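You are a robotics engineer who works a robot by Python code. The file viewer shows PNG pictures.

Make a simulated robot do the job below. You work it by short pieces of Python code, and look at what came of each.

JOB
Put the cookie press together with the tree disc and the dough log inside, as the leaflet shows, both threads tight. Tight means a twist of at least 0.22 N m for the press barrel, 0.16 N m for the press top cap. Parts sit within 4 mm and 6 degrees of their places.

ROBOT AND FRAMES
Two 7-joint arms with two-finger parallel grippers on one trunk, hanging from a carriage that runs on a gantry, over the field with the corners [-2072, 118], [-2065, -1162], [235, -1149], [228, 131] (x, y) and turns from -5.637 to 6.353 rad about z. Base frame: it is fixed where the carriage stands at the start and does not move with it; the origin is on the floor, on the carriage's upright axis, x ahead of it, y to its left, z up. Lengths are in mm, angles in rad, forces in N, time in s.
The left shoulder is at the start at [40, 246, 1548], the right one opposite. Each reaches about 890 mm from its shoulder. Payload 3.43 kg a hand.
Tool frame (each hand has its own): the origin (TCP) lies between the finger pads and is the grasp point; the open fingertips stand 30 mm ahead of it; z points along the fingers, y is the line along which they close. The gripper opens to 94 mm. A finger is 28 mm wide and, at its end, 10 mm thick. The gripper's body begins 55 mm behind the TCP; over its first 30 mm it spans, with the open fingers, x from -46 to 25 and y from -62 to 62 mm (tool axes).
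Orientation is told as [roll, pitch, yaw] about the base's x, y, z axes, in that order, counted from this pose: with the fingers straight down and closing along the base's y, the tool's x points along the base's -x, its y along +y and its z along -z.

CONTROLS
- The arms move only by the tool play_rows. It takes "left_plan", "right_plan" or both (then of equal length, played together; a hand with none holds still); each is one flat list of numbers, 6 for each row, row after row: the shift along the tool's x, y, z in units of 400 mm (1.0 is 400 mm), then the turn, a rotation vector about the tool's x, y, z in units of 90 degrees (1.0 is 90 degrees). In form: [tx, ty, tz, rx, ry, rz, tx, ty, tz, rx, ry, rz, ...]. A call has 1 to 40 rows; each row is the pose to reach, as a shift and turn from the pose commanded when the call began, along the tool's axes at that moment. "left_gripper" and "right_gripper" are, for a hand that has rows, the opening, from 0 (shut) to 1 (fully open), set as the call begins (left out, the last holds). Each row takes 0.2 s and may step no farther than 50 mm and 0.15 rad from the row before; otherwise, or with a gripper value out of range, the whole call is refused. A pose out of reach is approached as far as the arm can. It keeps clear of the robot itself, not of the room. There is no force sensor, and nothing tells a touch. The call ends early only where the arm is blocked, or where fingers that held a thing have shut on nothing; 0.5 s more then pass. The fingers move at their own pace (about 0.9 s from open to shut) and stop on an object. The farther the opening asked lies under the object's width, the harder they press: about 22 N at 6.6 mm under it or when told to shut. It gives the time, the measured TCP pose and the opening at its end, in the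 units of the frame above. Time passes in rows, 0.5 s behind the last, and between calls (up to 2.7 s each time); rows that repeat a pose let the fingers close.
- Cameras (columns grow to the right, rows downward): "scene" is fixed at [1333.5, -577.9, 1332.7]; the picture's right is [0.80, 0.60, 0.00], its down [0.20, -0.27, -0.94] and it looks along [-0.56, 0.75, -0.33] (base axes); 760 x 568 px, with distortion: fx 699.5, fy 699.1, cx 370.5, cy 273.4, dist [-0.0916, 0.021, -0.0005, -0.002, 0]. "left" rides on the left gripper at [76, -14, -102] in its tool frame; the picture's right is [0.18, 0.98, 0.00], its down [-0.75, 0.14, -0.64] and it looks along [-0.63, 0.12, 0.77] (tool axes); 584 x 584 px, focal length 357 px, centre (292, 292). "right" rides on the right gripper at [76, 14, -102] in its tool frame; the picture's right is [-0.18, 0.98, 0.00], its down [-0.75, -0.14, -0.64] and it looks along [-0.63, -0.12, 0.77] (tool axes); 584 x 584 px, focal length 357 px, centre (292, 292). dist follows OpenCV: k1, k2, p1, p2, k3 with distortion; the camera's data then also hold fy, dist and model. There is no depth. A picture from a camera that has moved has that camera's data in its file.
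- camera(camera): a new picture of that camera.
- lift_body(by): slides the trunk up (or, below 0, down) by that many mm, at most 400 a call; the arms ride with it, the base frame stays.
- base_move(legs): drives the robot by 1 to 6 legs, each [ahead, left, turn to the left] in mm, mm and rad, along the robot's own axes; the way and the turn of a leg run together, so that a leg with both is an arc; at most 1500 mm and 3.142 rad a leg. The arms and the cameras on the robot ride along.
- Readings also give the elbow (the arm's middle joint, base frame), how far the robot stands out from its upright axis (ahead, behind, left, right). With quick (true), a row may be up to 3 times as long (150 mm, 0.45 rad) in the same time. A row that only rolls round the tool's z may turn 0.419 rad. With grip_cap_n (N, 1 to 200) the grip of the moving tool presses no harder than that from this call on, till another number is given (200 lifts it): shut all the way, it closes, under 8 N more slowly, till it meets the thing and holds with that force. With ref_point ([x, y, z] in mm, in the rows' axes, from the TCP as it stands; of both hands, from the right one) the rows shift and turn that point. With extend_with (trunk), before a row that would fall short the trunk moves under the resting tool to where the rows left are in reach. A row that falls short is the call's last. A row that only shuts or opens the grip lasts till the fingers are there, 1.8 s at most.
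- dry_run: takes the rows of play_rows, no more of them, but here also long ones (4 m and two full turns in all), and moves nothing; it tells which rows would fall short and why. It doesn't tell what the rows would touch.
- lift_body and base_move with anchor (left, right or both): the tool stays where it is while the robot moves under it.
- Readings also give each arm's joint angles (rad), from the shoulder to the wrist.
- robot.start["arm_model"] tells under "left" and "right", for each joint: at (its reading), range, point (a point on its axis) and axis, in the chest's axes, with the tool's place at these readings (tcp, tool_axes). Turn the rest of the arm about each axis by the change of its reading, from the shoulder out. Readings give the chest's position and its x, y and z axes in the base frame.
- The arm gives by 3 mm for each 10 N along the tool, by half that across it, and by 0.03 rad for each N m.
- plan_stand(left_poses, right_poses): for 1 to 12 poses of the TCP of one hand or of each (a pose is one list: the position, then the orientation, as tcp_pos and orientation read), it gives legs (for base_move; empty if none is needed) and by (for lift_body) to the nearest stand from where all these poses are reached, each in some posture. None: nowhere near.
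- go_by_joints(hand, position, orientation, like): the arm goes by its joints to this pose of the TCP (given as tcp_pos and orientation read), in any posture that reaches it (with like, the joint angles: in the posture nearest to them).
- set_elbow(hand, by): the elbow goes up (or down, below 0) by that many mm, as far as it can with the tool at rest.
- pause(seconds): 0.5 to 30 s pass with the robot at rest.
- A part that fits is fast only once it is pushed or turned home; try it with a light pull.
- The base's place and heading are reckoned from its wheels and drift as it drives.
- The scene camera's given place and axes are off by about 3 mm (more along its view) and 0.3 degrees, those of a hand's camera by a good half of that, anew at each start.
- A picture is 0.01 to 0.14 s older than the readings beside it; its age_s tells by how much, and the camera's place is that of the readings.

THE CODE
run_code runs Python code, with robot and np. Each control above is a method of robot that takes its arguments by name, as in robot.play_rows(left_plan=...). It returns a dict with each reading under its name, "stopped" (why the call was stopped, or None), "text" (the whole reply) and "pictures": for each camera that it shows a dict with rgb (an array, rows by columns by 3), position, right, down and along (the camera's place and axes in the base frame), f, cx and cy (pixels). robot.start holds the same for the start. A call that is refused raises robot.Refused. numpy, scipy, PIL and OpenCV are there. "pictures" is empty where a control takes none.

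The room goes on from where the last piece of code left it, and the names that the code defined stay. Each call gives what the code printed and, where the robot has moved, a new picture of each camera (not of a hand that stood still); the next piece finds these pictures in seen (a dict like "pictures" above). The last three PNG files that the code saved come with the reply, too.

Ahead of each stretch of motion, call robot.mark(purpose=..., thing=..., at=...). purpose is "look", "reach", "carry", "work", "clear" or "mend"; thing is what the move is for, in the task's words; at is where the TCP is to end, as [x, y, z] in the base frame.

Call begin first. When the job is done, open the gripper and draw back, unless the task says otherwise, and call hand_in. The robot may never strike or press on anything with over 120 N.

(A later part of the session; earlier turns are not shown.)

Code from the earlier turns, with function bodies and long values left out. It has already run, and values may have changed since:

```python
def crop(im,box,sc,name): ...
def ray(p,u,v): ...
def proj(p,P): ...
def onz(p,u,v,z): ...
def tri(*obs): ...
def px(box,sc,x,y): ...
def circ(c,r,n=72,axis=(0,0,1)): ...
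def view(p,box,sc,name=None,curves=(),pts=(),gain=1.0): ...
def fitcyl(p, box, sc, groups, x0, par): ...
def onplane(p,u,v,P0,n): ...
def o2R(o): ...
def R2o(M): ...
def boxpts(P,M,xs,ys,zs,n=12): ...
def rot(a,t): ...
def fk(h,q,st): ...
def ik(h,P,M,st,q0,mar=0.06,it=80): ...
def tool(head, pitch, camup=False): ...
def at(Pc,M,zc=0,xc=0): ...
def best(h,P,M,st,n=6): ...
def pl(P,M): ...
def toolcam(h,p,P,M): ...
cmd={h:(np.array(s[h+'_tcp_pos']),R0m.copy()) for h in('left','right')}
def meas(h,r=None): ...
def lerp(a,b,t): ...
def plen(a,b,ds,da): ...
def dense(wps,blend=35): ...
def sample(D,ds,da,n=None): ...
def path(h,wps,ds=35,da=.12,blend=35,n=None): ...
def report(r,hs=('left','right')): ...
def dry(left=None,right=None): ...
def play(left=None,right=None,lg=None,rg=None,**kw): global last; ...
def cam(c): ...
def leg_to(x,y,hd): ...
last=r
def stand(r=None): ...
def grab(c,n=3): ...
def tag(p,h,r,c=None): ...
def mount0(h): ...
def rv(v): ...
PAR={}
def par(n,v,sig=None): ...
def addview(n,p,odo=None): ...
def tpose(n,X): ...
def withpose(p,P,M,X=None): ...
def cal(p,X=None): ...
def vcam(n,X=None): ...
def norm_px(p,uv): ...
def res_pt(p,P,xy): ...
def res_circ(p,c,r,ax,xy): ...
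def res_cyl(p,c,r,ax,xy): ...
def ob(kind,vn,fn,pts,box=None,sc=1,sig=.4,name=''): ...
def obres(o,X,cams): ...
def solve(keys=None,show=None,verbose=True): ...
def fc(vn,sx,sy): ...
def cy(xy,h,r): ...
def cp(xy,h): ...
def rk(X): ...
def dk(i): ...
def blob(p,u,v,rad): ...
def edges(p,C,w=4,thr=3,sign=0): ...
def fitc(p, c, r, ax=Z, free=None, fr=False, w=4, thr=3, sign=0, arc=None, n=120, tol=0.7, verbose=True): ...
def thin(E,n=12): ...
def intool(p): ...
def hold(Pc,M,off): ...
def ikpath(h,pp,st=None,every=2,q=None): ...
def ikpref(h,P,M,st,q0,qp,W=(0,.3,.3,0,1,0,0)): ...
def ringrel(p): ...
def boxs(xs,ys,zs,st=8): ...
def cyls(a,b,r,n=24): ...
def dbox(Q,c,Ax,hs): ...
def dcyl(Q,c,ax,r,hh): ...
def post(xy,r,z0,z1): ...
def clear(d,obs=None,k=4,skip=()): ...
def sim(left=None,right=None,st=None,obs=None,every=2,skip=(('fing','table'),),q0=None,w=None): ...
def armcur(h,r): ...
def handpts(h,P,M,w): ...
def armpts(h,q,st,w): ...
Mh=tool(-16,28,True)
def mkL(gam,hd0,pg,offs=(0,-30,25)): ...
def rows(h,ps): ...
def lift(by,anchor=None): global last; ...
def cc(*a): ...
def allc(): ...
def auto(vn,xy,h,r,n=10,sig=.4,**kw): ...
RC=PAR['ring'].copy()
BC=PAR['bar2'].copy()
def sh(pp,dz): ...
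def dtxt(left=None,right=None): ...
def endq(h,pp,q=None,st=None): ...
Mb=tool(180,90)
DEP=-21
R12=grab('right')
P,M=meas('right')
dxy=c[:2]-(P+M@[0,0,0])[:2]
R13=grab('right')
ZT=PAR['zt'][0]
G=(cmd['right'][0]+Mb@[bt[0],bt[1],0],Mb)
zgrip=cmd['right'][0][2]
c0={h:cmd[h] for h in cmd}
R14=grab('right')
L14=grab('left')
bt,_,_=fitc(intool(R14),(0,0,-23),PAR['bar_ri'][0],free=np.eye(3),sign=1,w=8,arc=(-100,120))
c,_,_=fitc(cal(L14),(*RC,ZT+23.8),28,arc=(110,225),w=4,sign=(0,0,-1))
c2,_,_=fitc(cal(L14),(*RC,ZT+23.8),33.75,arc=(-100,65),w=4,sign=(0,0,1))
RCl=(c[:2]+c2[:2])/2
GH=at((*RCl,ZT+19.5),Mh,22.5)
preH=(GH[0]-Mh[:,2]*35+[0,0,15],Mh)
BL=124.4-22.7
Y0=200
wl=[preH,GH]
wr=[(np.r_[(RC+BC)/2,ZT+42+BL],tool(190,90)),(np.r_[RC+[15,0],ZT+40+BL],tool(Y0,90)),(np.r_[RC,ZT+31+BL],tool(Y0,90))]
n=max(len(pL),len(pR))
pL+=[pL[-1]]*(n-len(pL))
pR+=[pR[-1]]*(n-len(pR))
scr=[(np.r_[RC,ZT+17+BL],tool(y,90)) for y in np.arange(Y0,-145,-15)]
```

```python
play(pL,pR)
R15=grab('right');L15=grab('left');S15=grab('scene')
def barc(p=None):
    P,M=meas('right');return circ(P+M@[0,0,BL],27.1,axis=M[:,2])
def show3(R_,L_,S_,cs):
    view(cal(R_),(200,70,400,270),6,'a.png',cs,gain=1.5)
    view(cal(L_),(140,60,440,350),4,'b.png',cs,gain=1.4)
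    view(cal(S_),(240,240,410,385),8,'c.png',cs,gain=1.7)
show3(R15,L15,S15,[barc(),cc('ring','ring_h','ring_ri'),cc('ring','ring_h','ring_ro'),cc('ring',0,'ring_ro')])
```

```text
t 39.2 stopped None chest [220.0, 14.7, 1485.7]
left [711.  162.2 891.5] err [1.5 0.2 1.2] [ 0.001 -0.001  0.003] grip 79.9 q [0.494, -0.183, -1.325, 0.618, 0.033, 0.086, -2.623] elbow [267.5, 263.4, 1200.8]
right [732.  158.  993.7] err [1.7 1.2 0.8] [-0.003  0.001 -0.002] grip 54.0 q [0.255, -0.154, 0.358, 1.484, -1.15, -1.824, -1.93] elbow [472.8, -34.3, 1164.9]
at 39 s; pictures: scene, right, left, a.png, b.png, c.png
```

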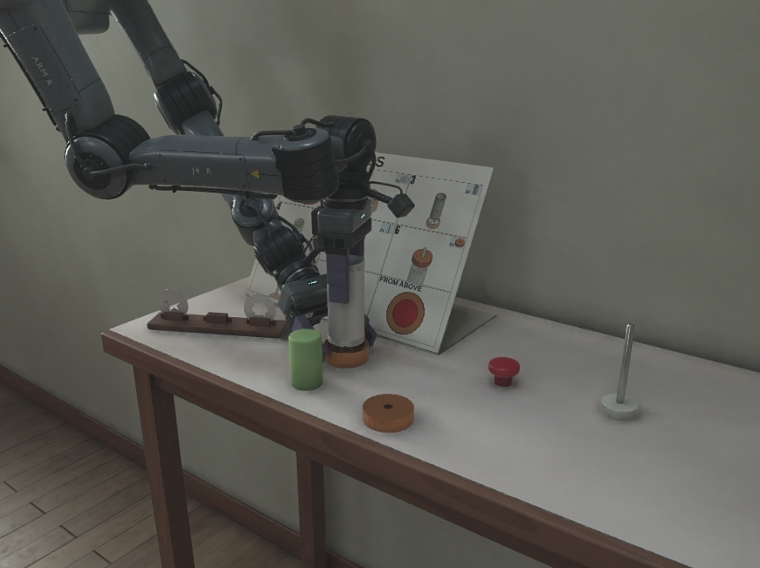

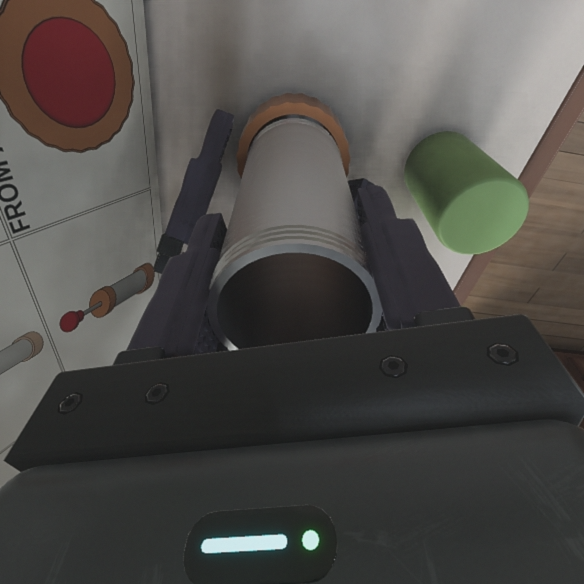

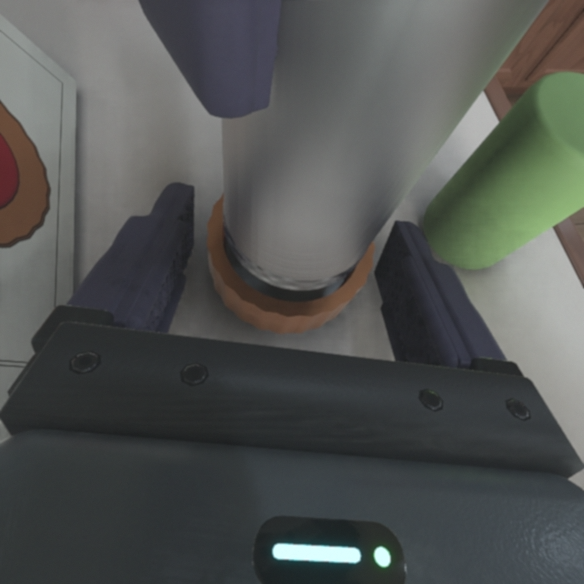

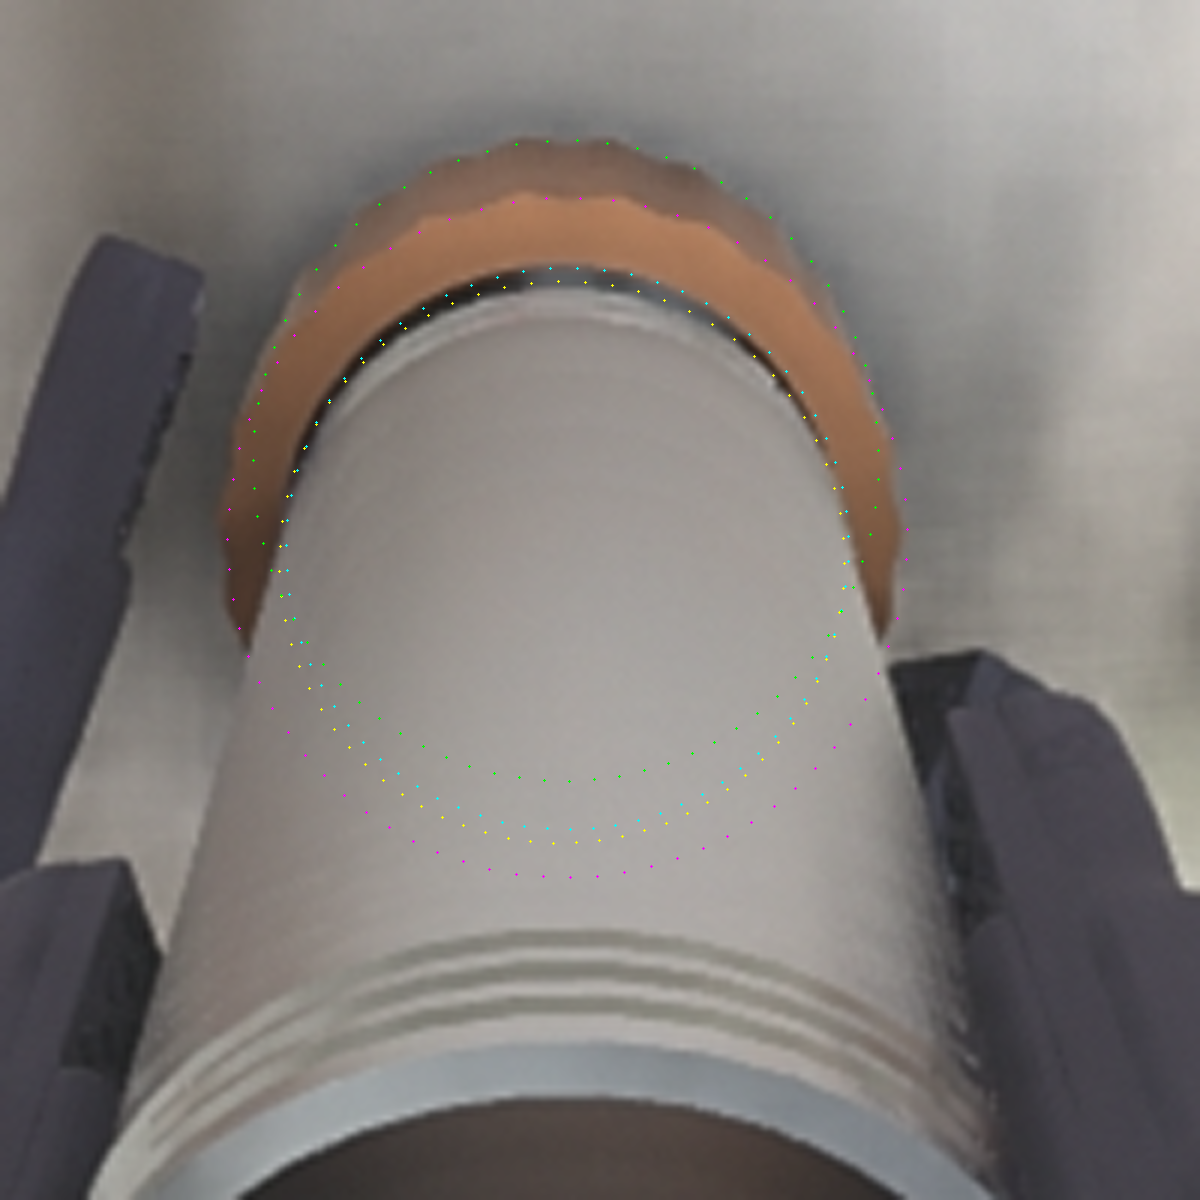

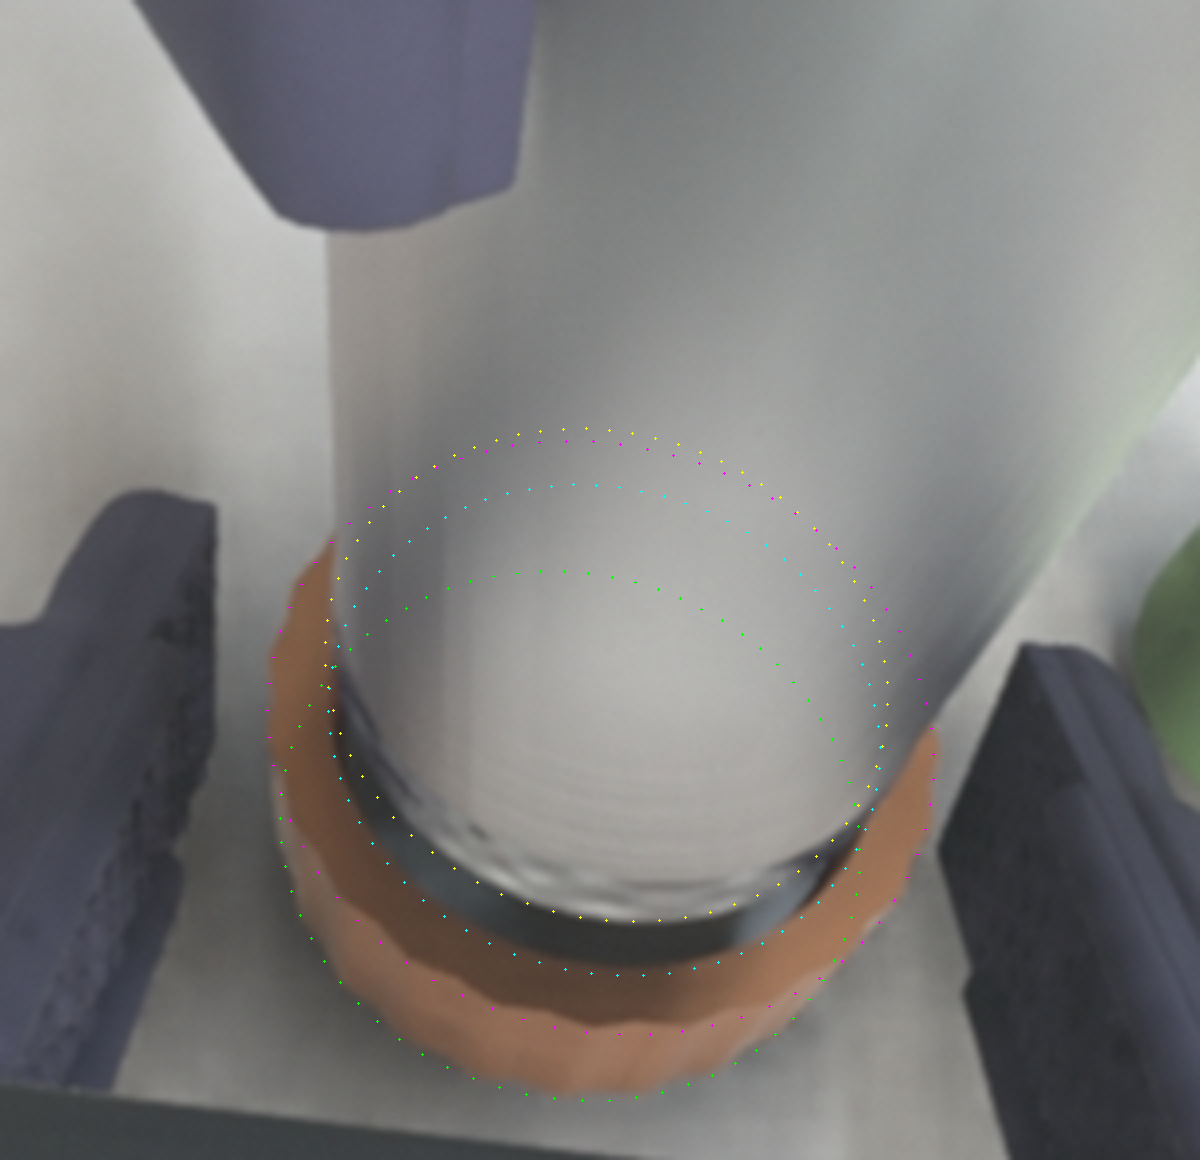

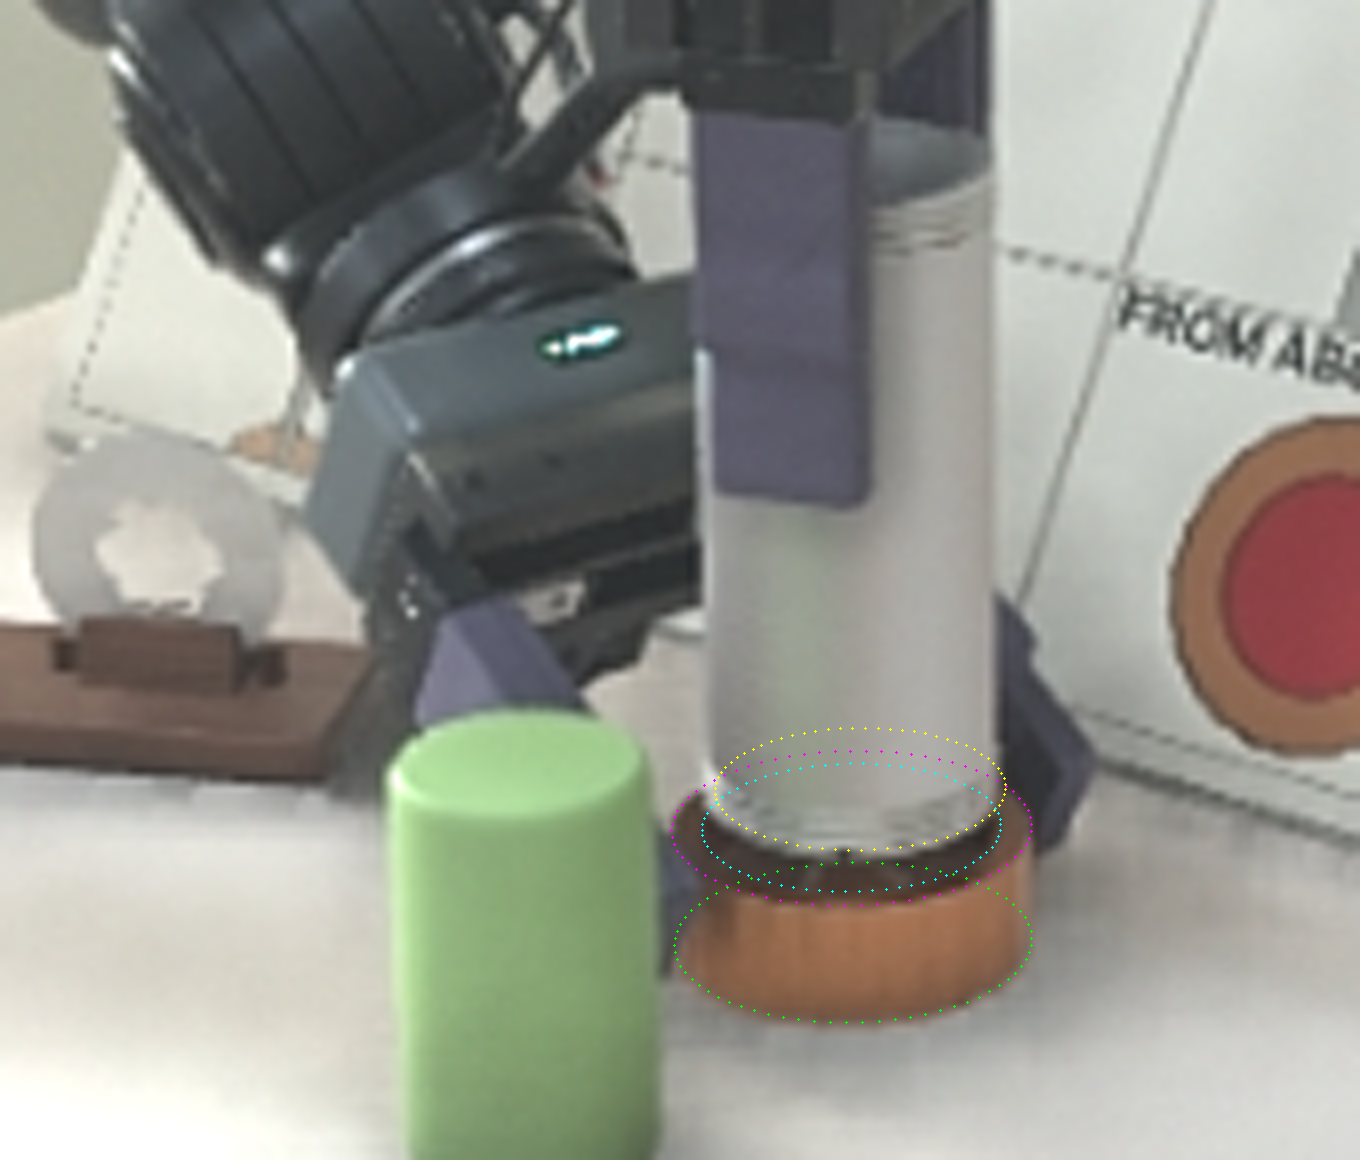

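```python
c,_,_=fitc(cal(L15),(*RC,ZT+23.8),28,arc=(105,235),w=4,sign=(1,0,-1))
P,M=meas('left');d=M.T@(np.r_[c[:2],ZT+19.5]-P);print('ring in left tool',d)
GH=(cmd['left'][0]+M@(d-[0,0,22.5])*[1,1,1],Mh)
robot.mark(purpose='work',thing='bottom ring (hold it still)',at=[float(a) for a in GH[0]])
play([GH]*3,lg=0,grip_cap_n=200)
R16=grab('right');L16=grab('left');S16=grab('scene')
P,M=meas('right');bb=P+M@[-.1,.1,BL];print('barrel bottom',bb)
cr,_,_=fitc(cal(R16),(*RC,ZT+23.8),28,arc=(-50,75),w=4,sign=(1,0,-1))
cl,_,_=fitc(cal(L16),(*RC,ZT+23.8),28,arc=(105,235),w=4,sign=(1,0,-1))
bl,_,_=fitc(cal(L16),bb,26.7,arc=(120,225),w=4,sign=-1)
print('right cam says',cr[:2]-bb[:2],'left cam says',cl[:2]-bl[:2])
view(cal(L16),(140,60,440,350),4,'b.png',[circ(cl,28),circ(bl,26.7)],gain=1.4)
```

```text
circle [731.28 156.69 884.01] 28 inliers 120 / 120 rms 0.21
ring in left tool [-0.57 -0.21 24.09]
t 40.3 stopped None chest [220.2, 14.7, 1485.7]
left [712.9 161.6 890.7] err [ 2.2 -0.3  1.7] [ 0.001 -0.004 -0.006] grip 67.4 q [0.501, -0.197, -1.326, 0.59, 0.028, 0.106, -2.623] elbow [271.6, 265.1, 1203.8]
barrel bottom [732.25 157.7  891.8 ]
circle [730.49 157.88 884.01] 28 inliers 120 / 120 rms 0.1
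circle [730.93 156.6  884.01] 28 inliers 120 / 120 rms 0.19
circle [731.15 156.27 891.8 ] 26.7 inliers 91 / 98 rms 0.14
right cam says [-1.75  0.18] left cam says [-0.22  0.33]
at 40 s; pictures: scene, left, b.png
```

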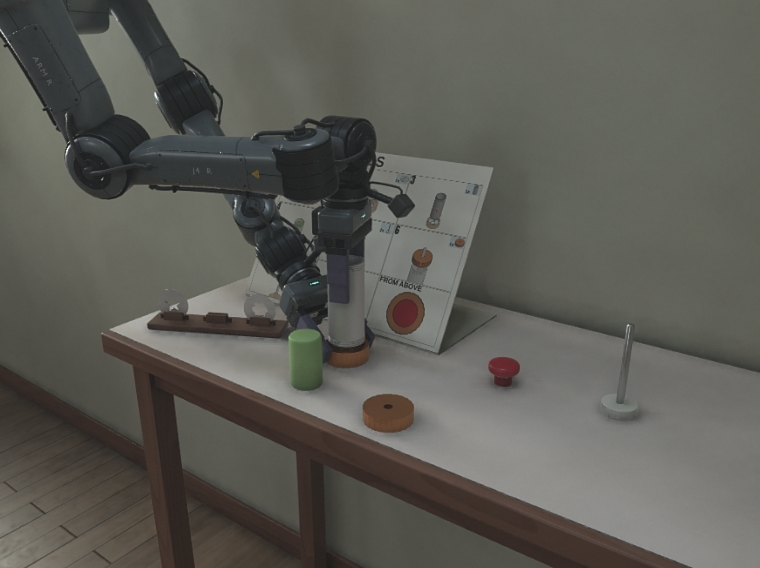

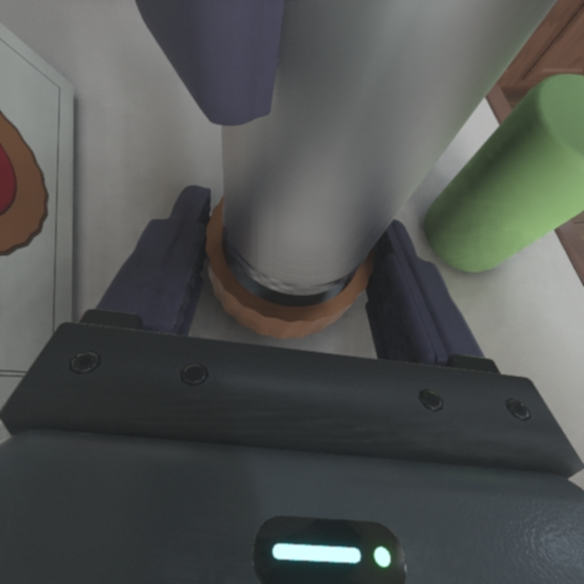

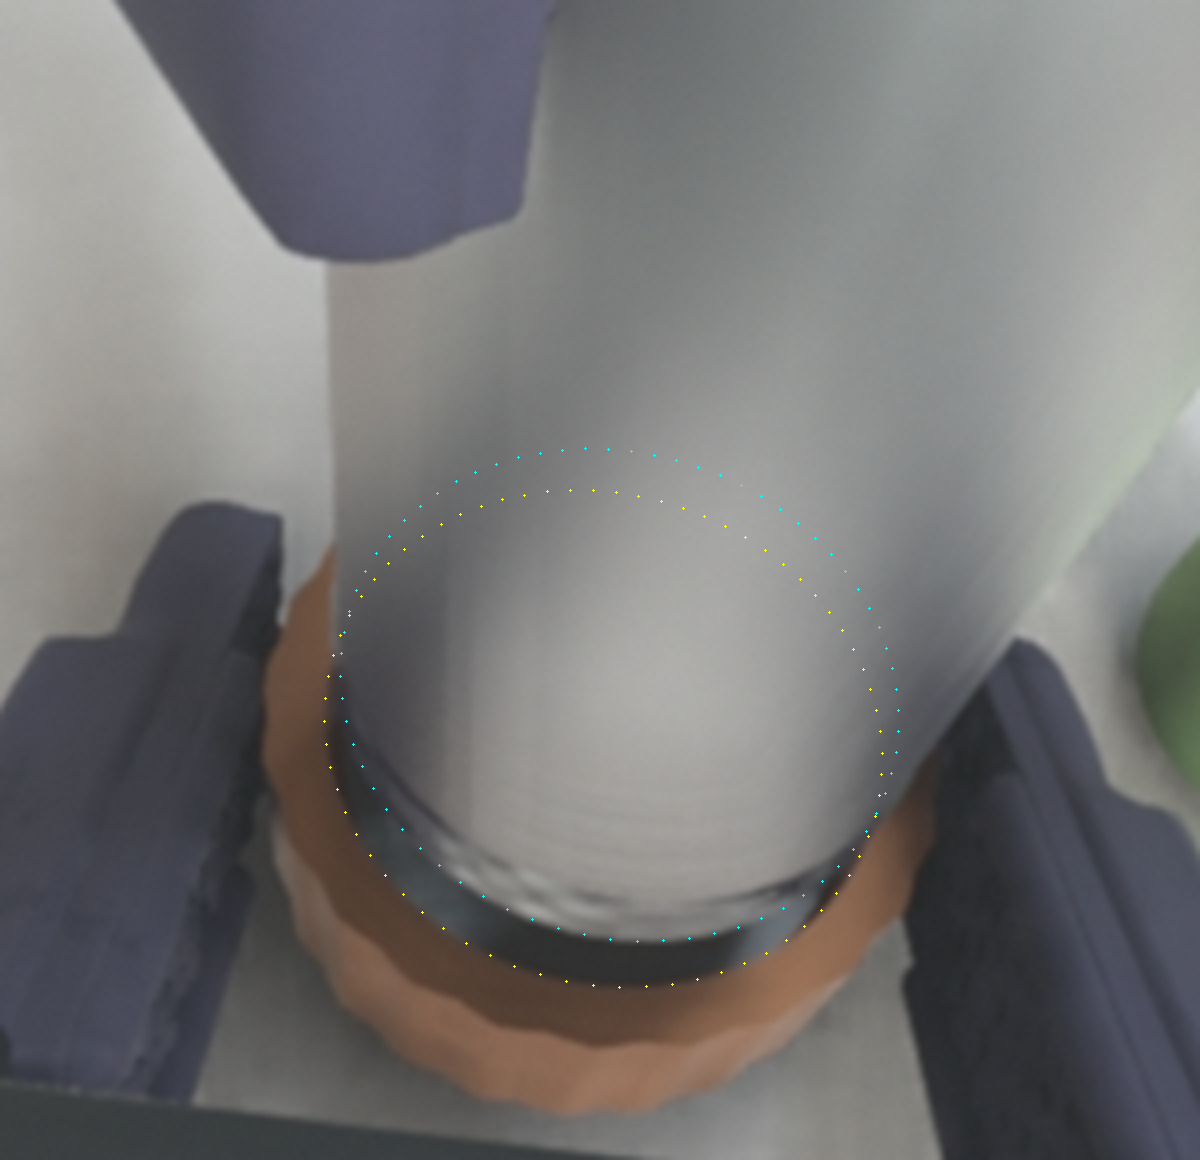

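```python
robot.mark(purpose='carry',thing='press barrel',at=[float(RC[0]),float(RC[1]),float(ZT+17+BL)])
zoff=cmd['right'][0][2]-bb[2]+ZT   # commanded z for barrel bottom on the table plane
AX=cmd['right'][0][:2]+[-.7,.25]
play(right=[(np.r_[AX,zoff+h],tool(Y0,90)) for h in(29,26,23,20.5,18.5,17)])
def barstate():
    R_=grab('right',2);P,M=meas('right')
    bt,_,_=fitc(intool(R_),(0,0,-23),PAR['bar_ri'][0],free=np.eye(3),sign=1,w=8,arc=(-100,120),verbose=False)
    print('barrel top in tool',bt,'bottom height',(P+M@bt)[2]-124.4-ZT);return R_
R17=barstate();L17=grab('left');S17=grab('scene');report(last,['left'])
show3(R17,L17,S17,[barc(),cc('ring','ring_h','ring_ri')])
```

```text
t 41.7 stopped None chest [221.0, 14.2, 1483.9]
right [730.2 158.9 982.5] err [0.6 1.8 4.2] [-0.001  0.002 -0.004] grip 53.6 q [0.246, -0.115, 0.314, 1.45, -1.147, -1.772, -1.894] elbow [478.4, -43.2, 1163.3]
barrel top in tool [ -0.15   0.07 -22.67] bottom height 20.561000494677046
t 41.7 stopped None chest [221.0, 14.2, 1483.9]
left [712.9 162.  890.7] err [2.2 0.1 1.7] [-0.    -0.004 -0.006] grip 67.4 q [0.503, -0.197, -1.326, 0.588, 0.028, 0.108, -2.621] elbow [271.6, 265.1, 1203.8]
at 42 s; pictures: scene, right, a.png, b.png, c.png
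```

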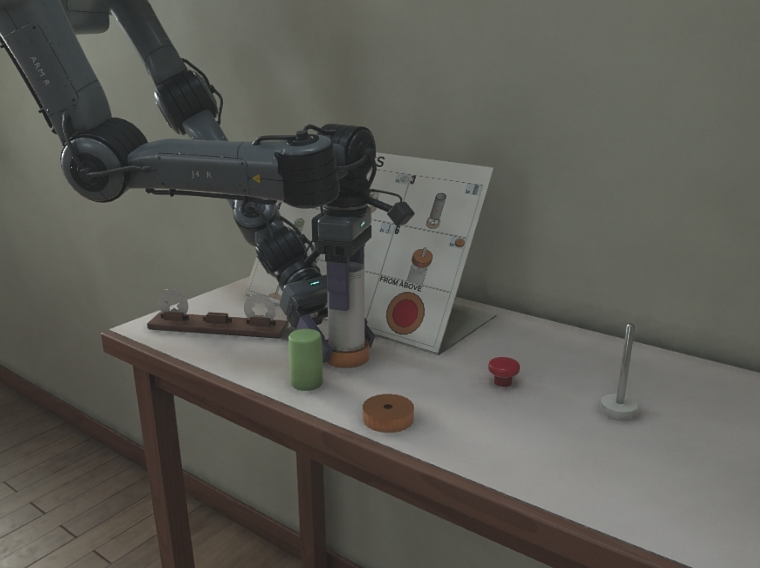

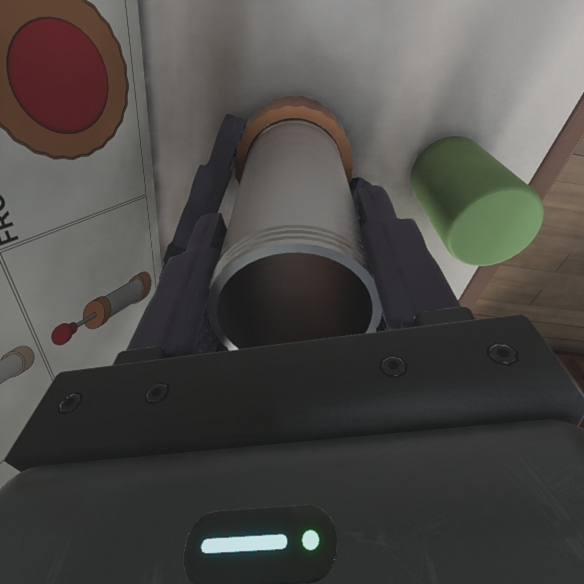

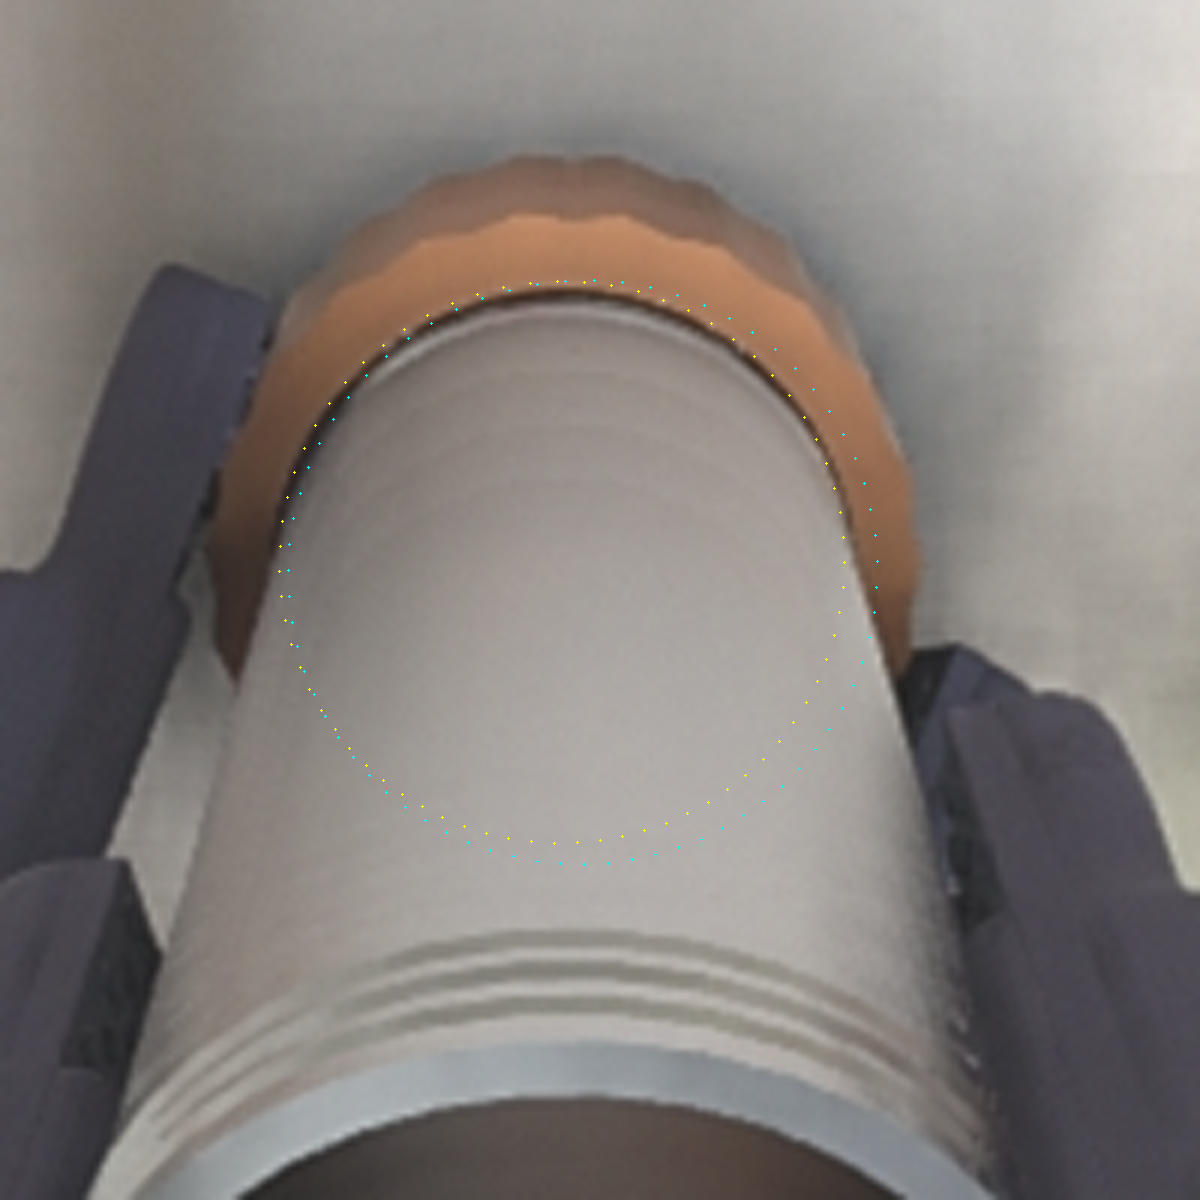

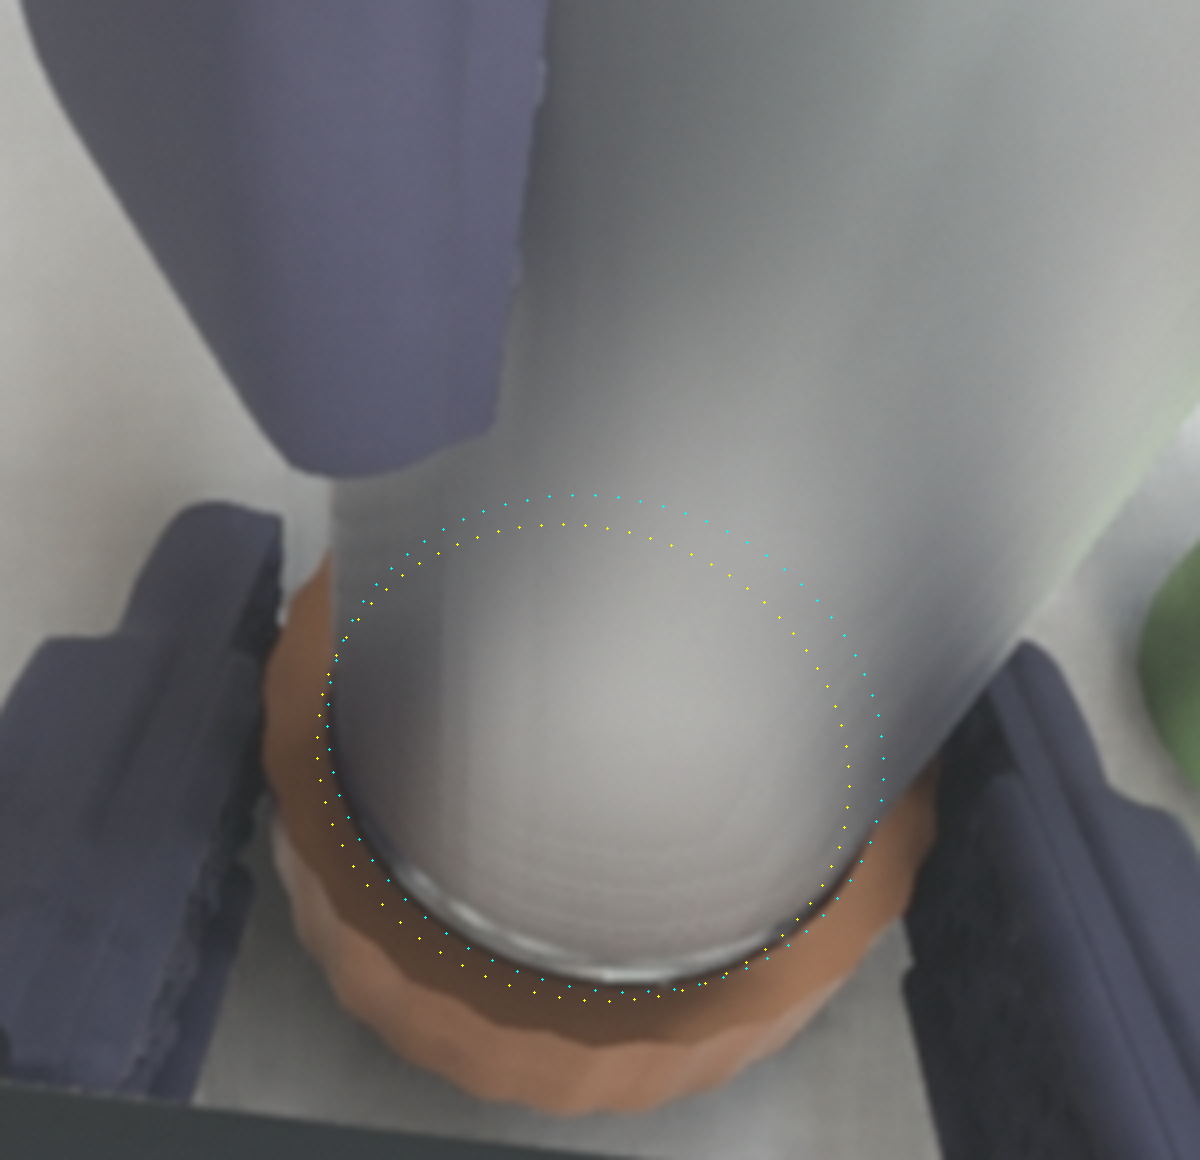

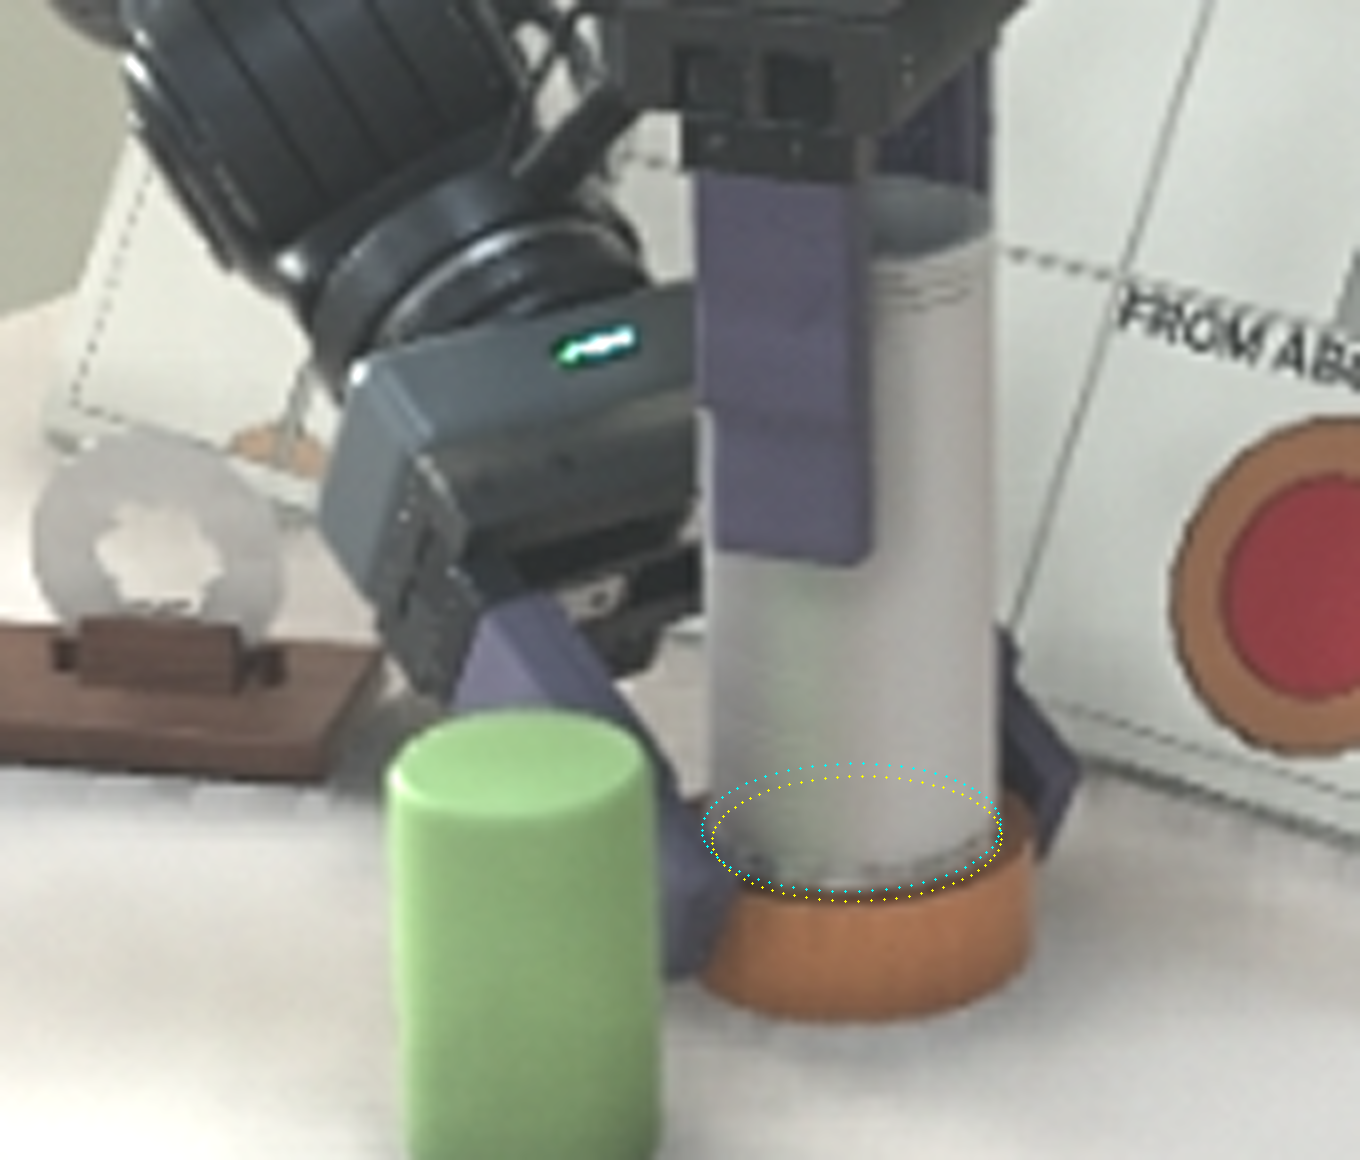

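```python
def screw(ax,y0,y1,z0,z1,step=15):
    n=2
    prof=lambda n:np.minimum(1,np.minimum(np.arange(n)+1,n-np.arange(n))/2)
    while prof(n).sum()*step<abs(y1-y0):n+=1
    u=np.cumsum(prof(n));u/=u[-1]
    return [(np.r_[ax,z0+(z1-z0)*t],tool(y0+(y1-y0)*t,90)) for t in u]
pp=screw(AX,Y0,-140,zoff+18.5,zoff+15.8)
print(len(pp),dtxt(None,pp))
robot.mark(purpose='work',thing='press barrel',at=[float(a) for a in pp[-1][0]])
assert 'every' in dtxt(None,pp)
try: play(right=pp)
except robot.Refused as e: print('refused',e)
R18=barstate();L18=grab('left');S18=grab('scene');report(last,['left'])
show3(R18,L18,S18,[barc(),cc('ring','ring_h','ring_ri')])
```

```text
24 every row is in reach
t 46.9 stopped None chest [221.1, 14.4, 1483.7]
right [731.1 158.3 978.6] err [1.5 1.2 1.5] [ 0.001 -0.    -0.005] grip 54.1 q [0.253, 0.093, -0.349, 1.436, 1.168, -1.758, 2.342] elbow [511.2, -82.3, 1164.8]
barrel top in tool [  0.17   0.07 -23.22] bottom height 17.21853352274445
t 46.9 stopped None chest [221.1, 14.4, 1483.7]
left [713.  163.7 890.2] err [2.3 1.8 1.2] [ 0.    -0.008 -0.004] grip 67.4 q [0.501, -0.199, -1.326, 0.583, 0.031, 0.113, -2.623] elbow [271.9, 262.5, 1201.6]
at 47 s; pictures: scene, right, a.png, b.png, c.png
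```

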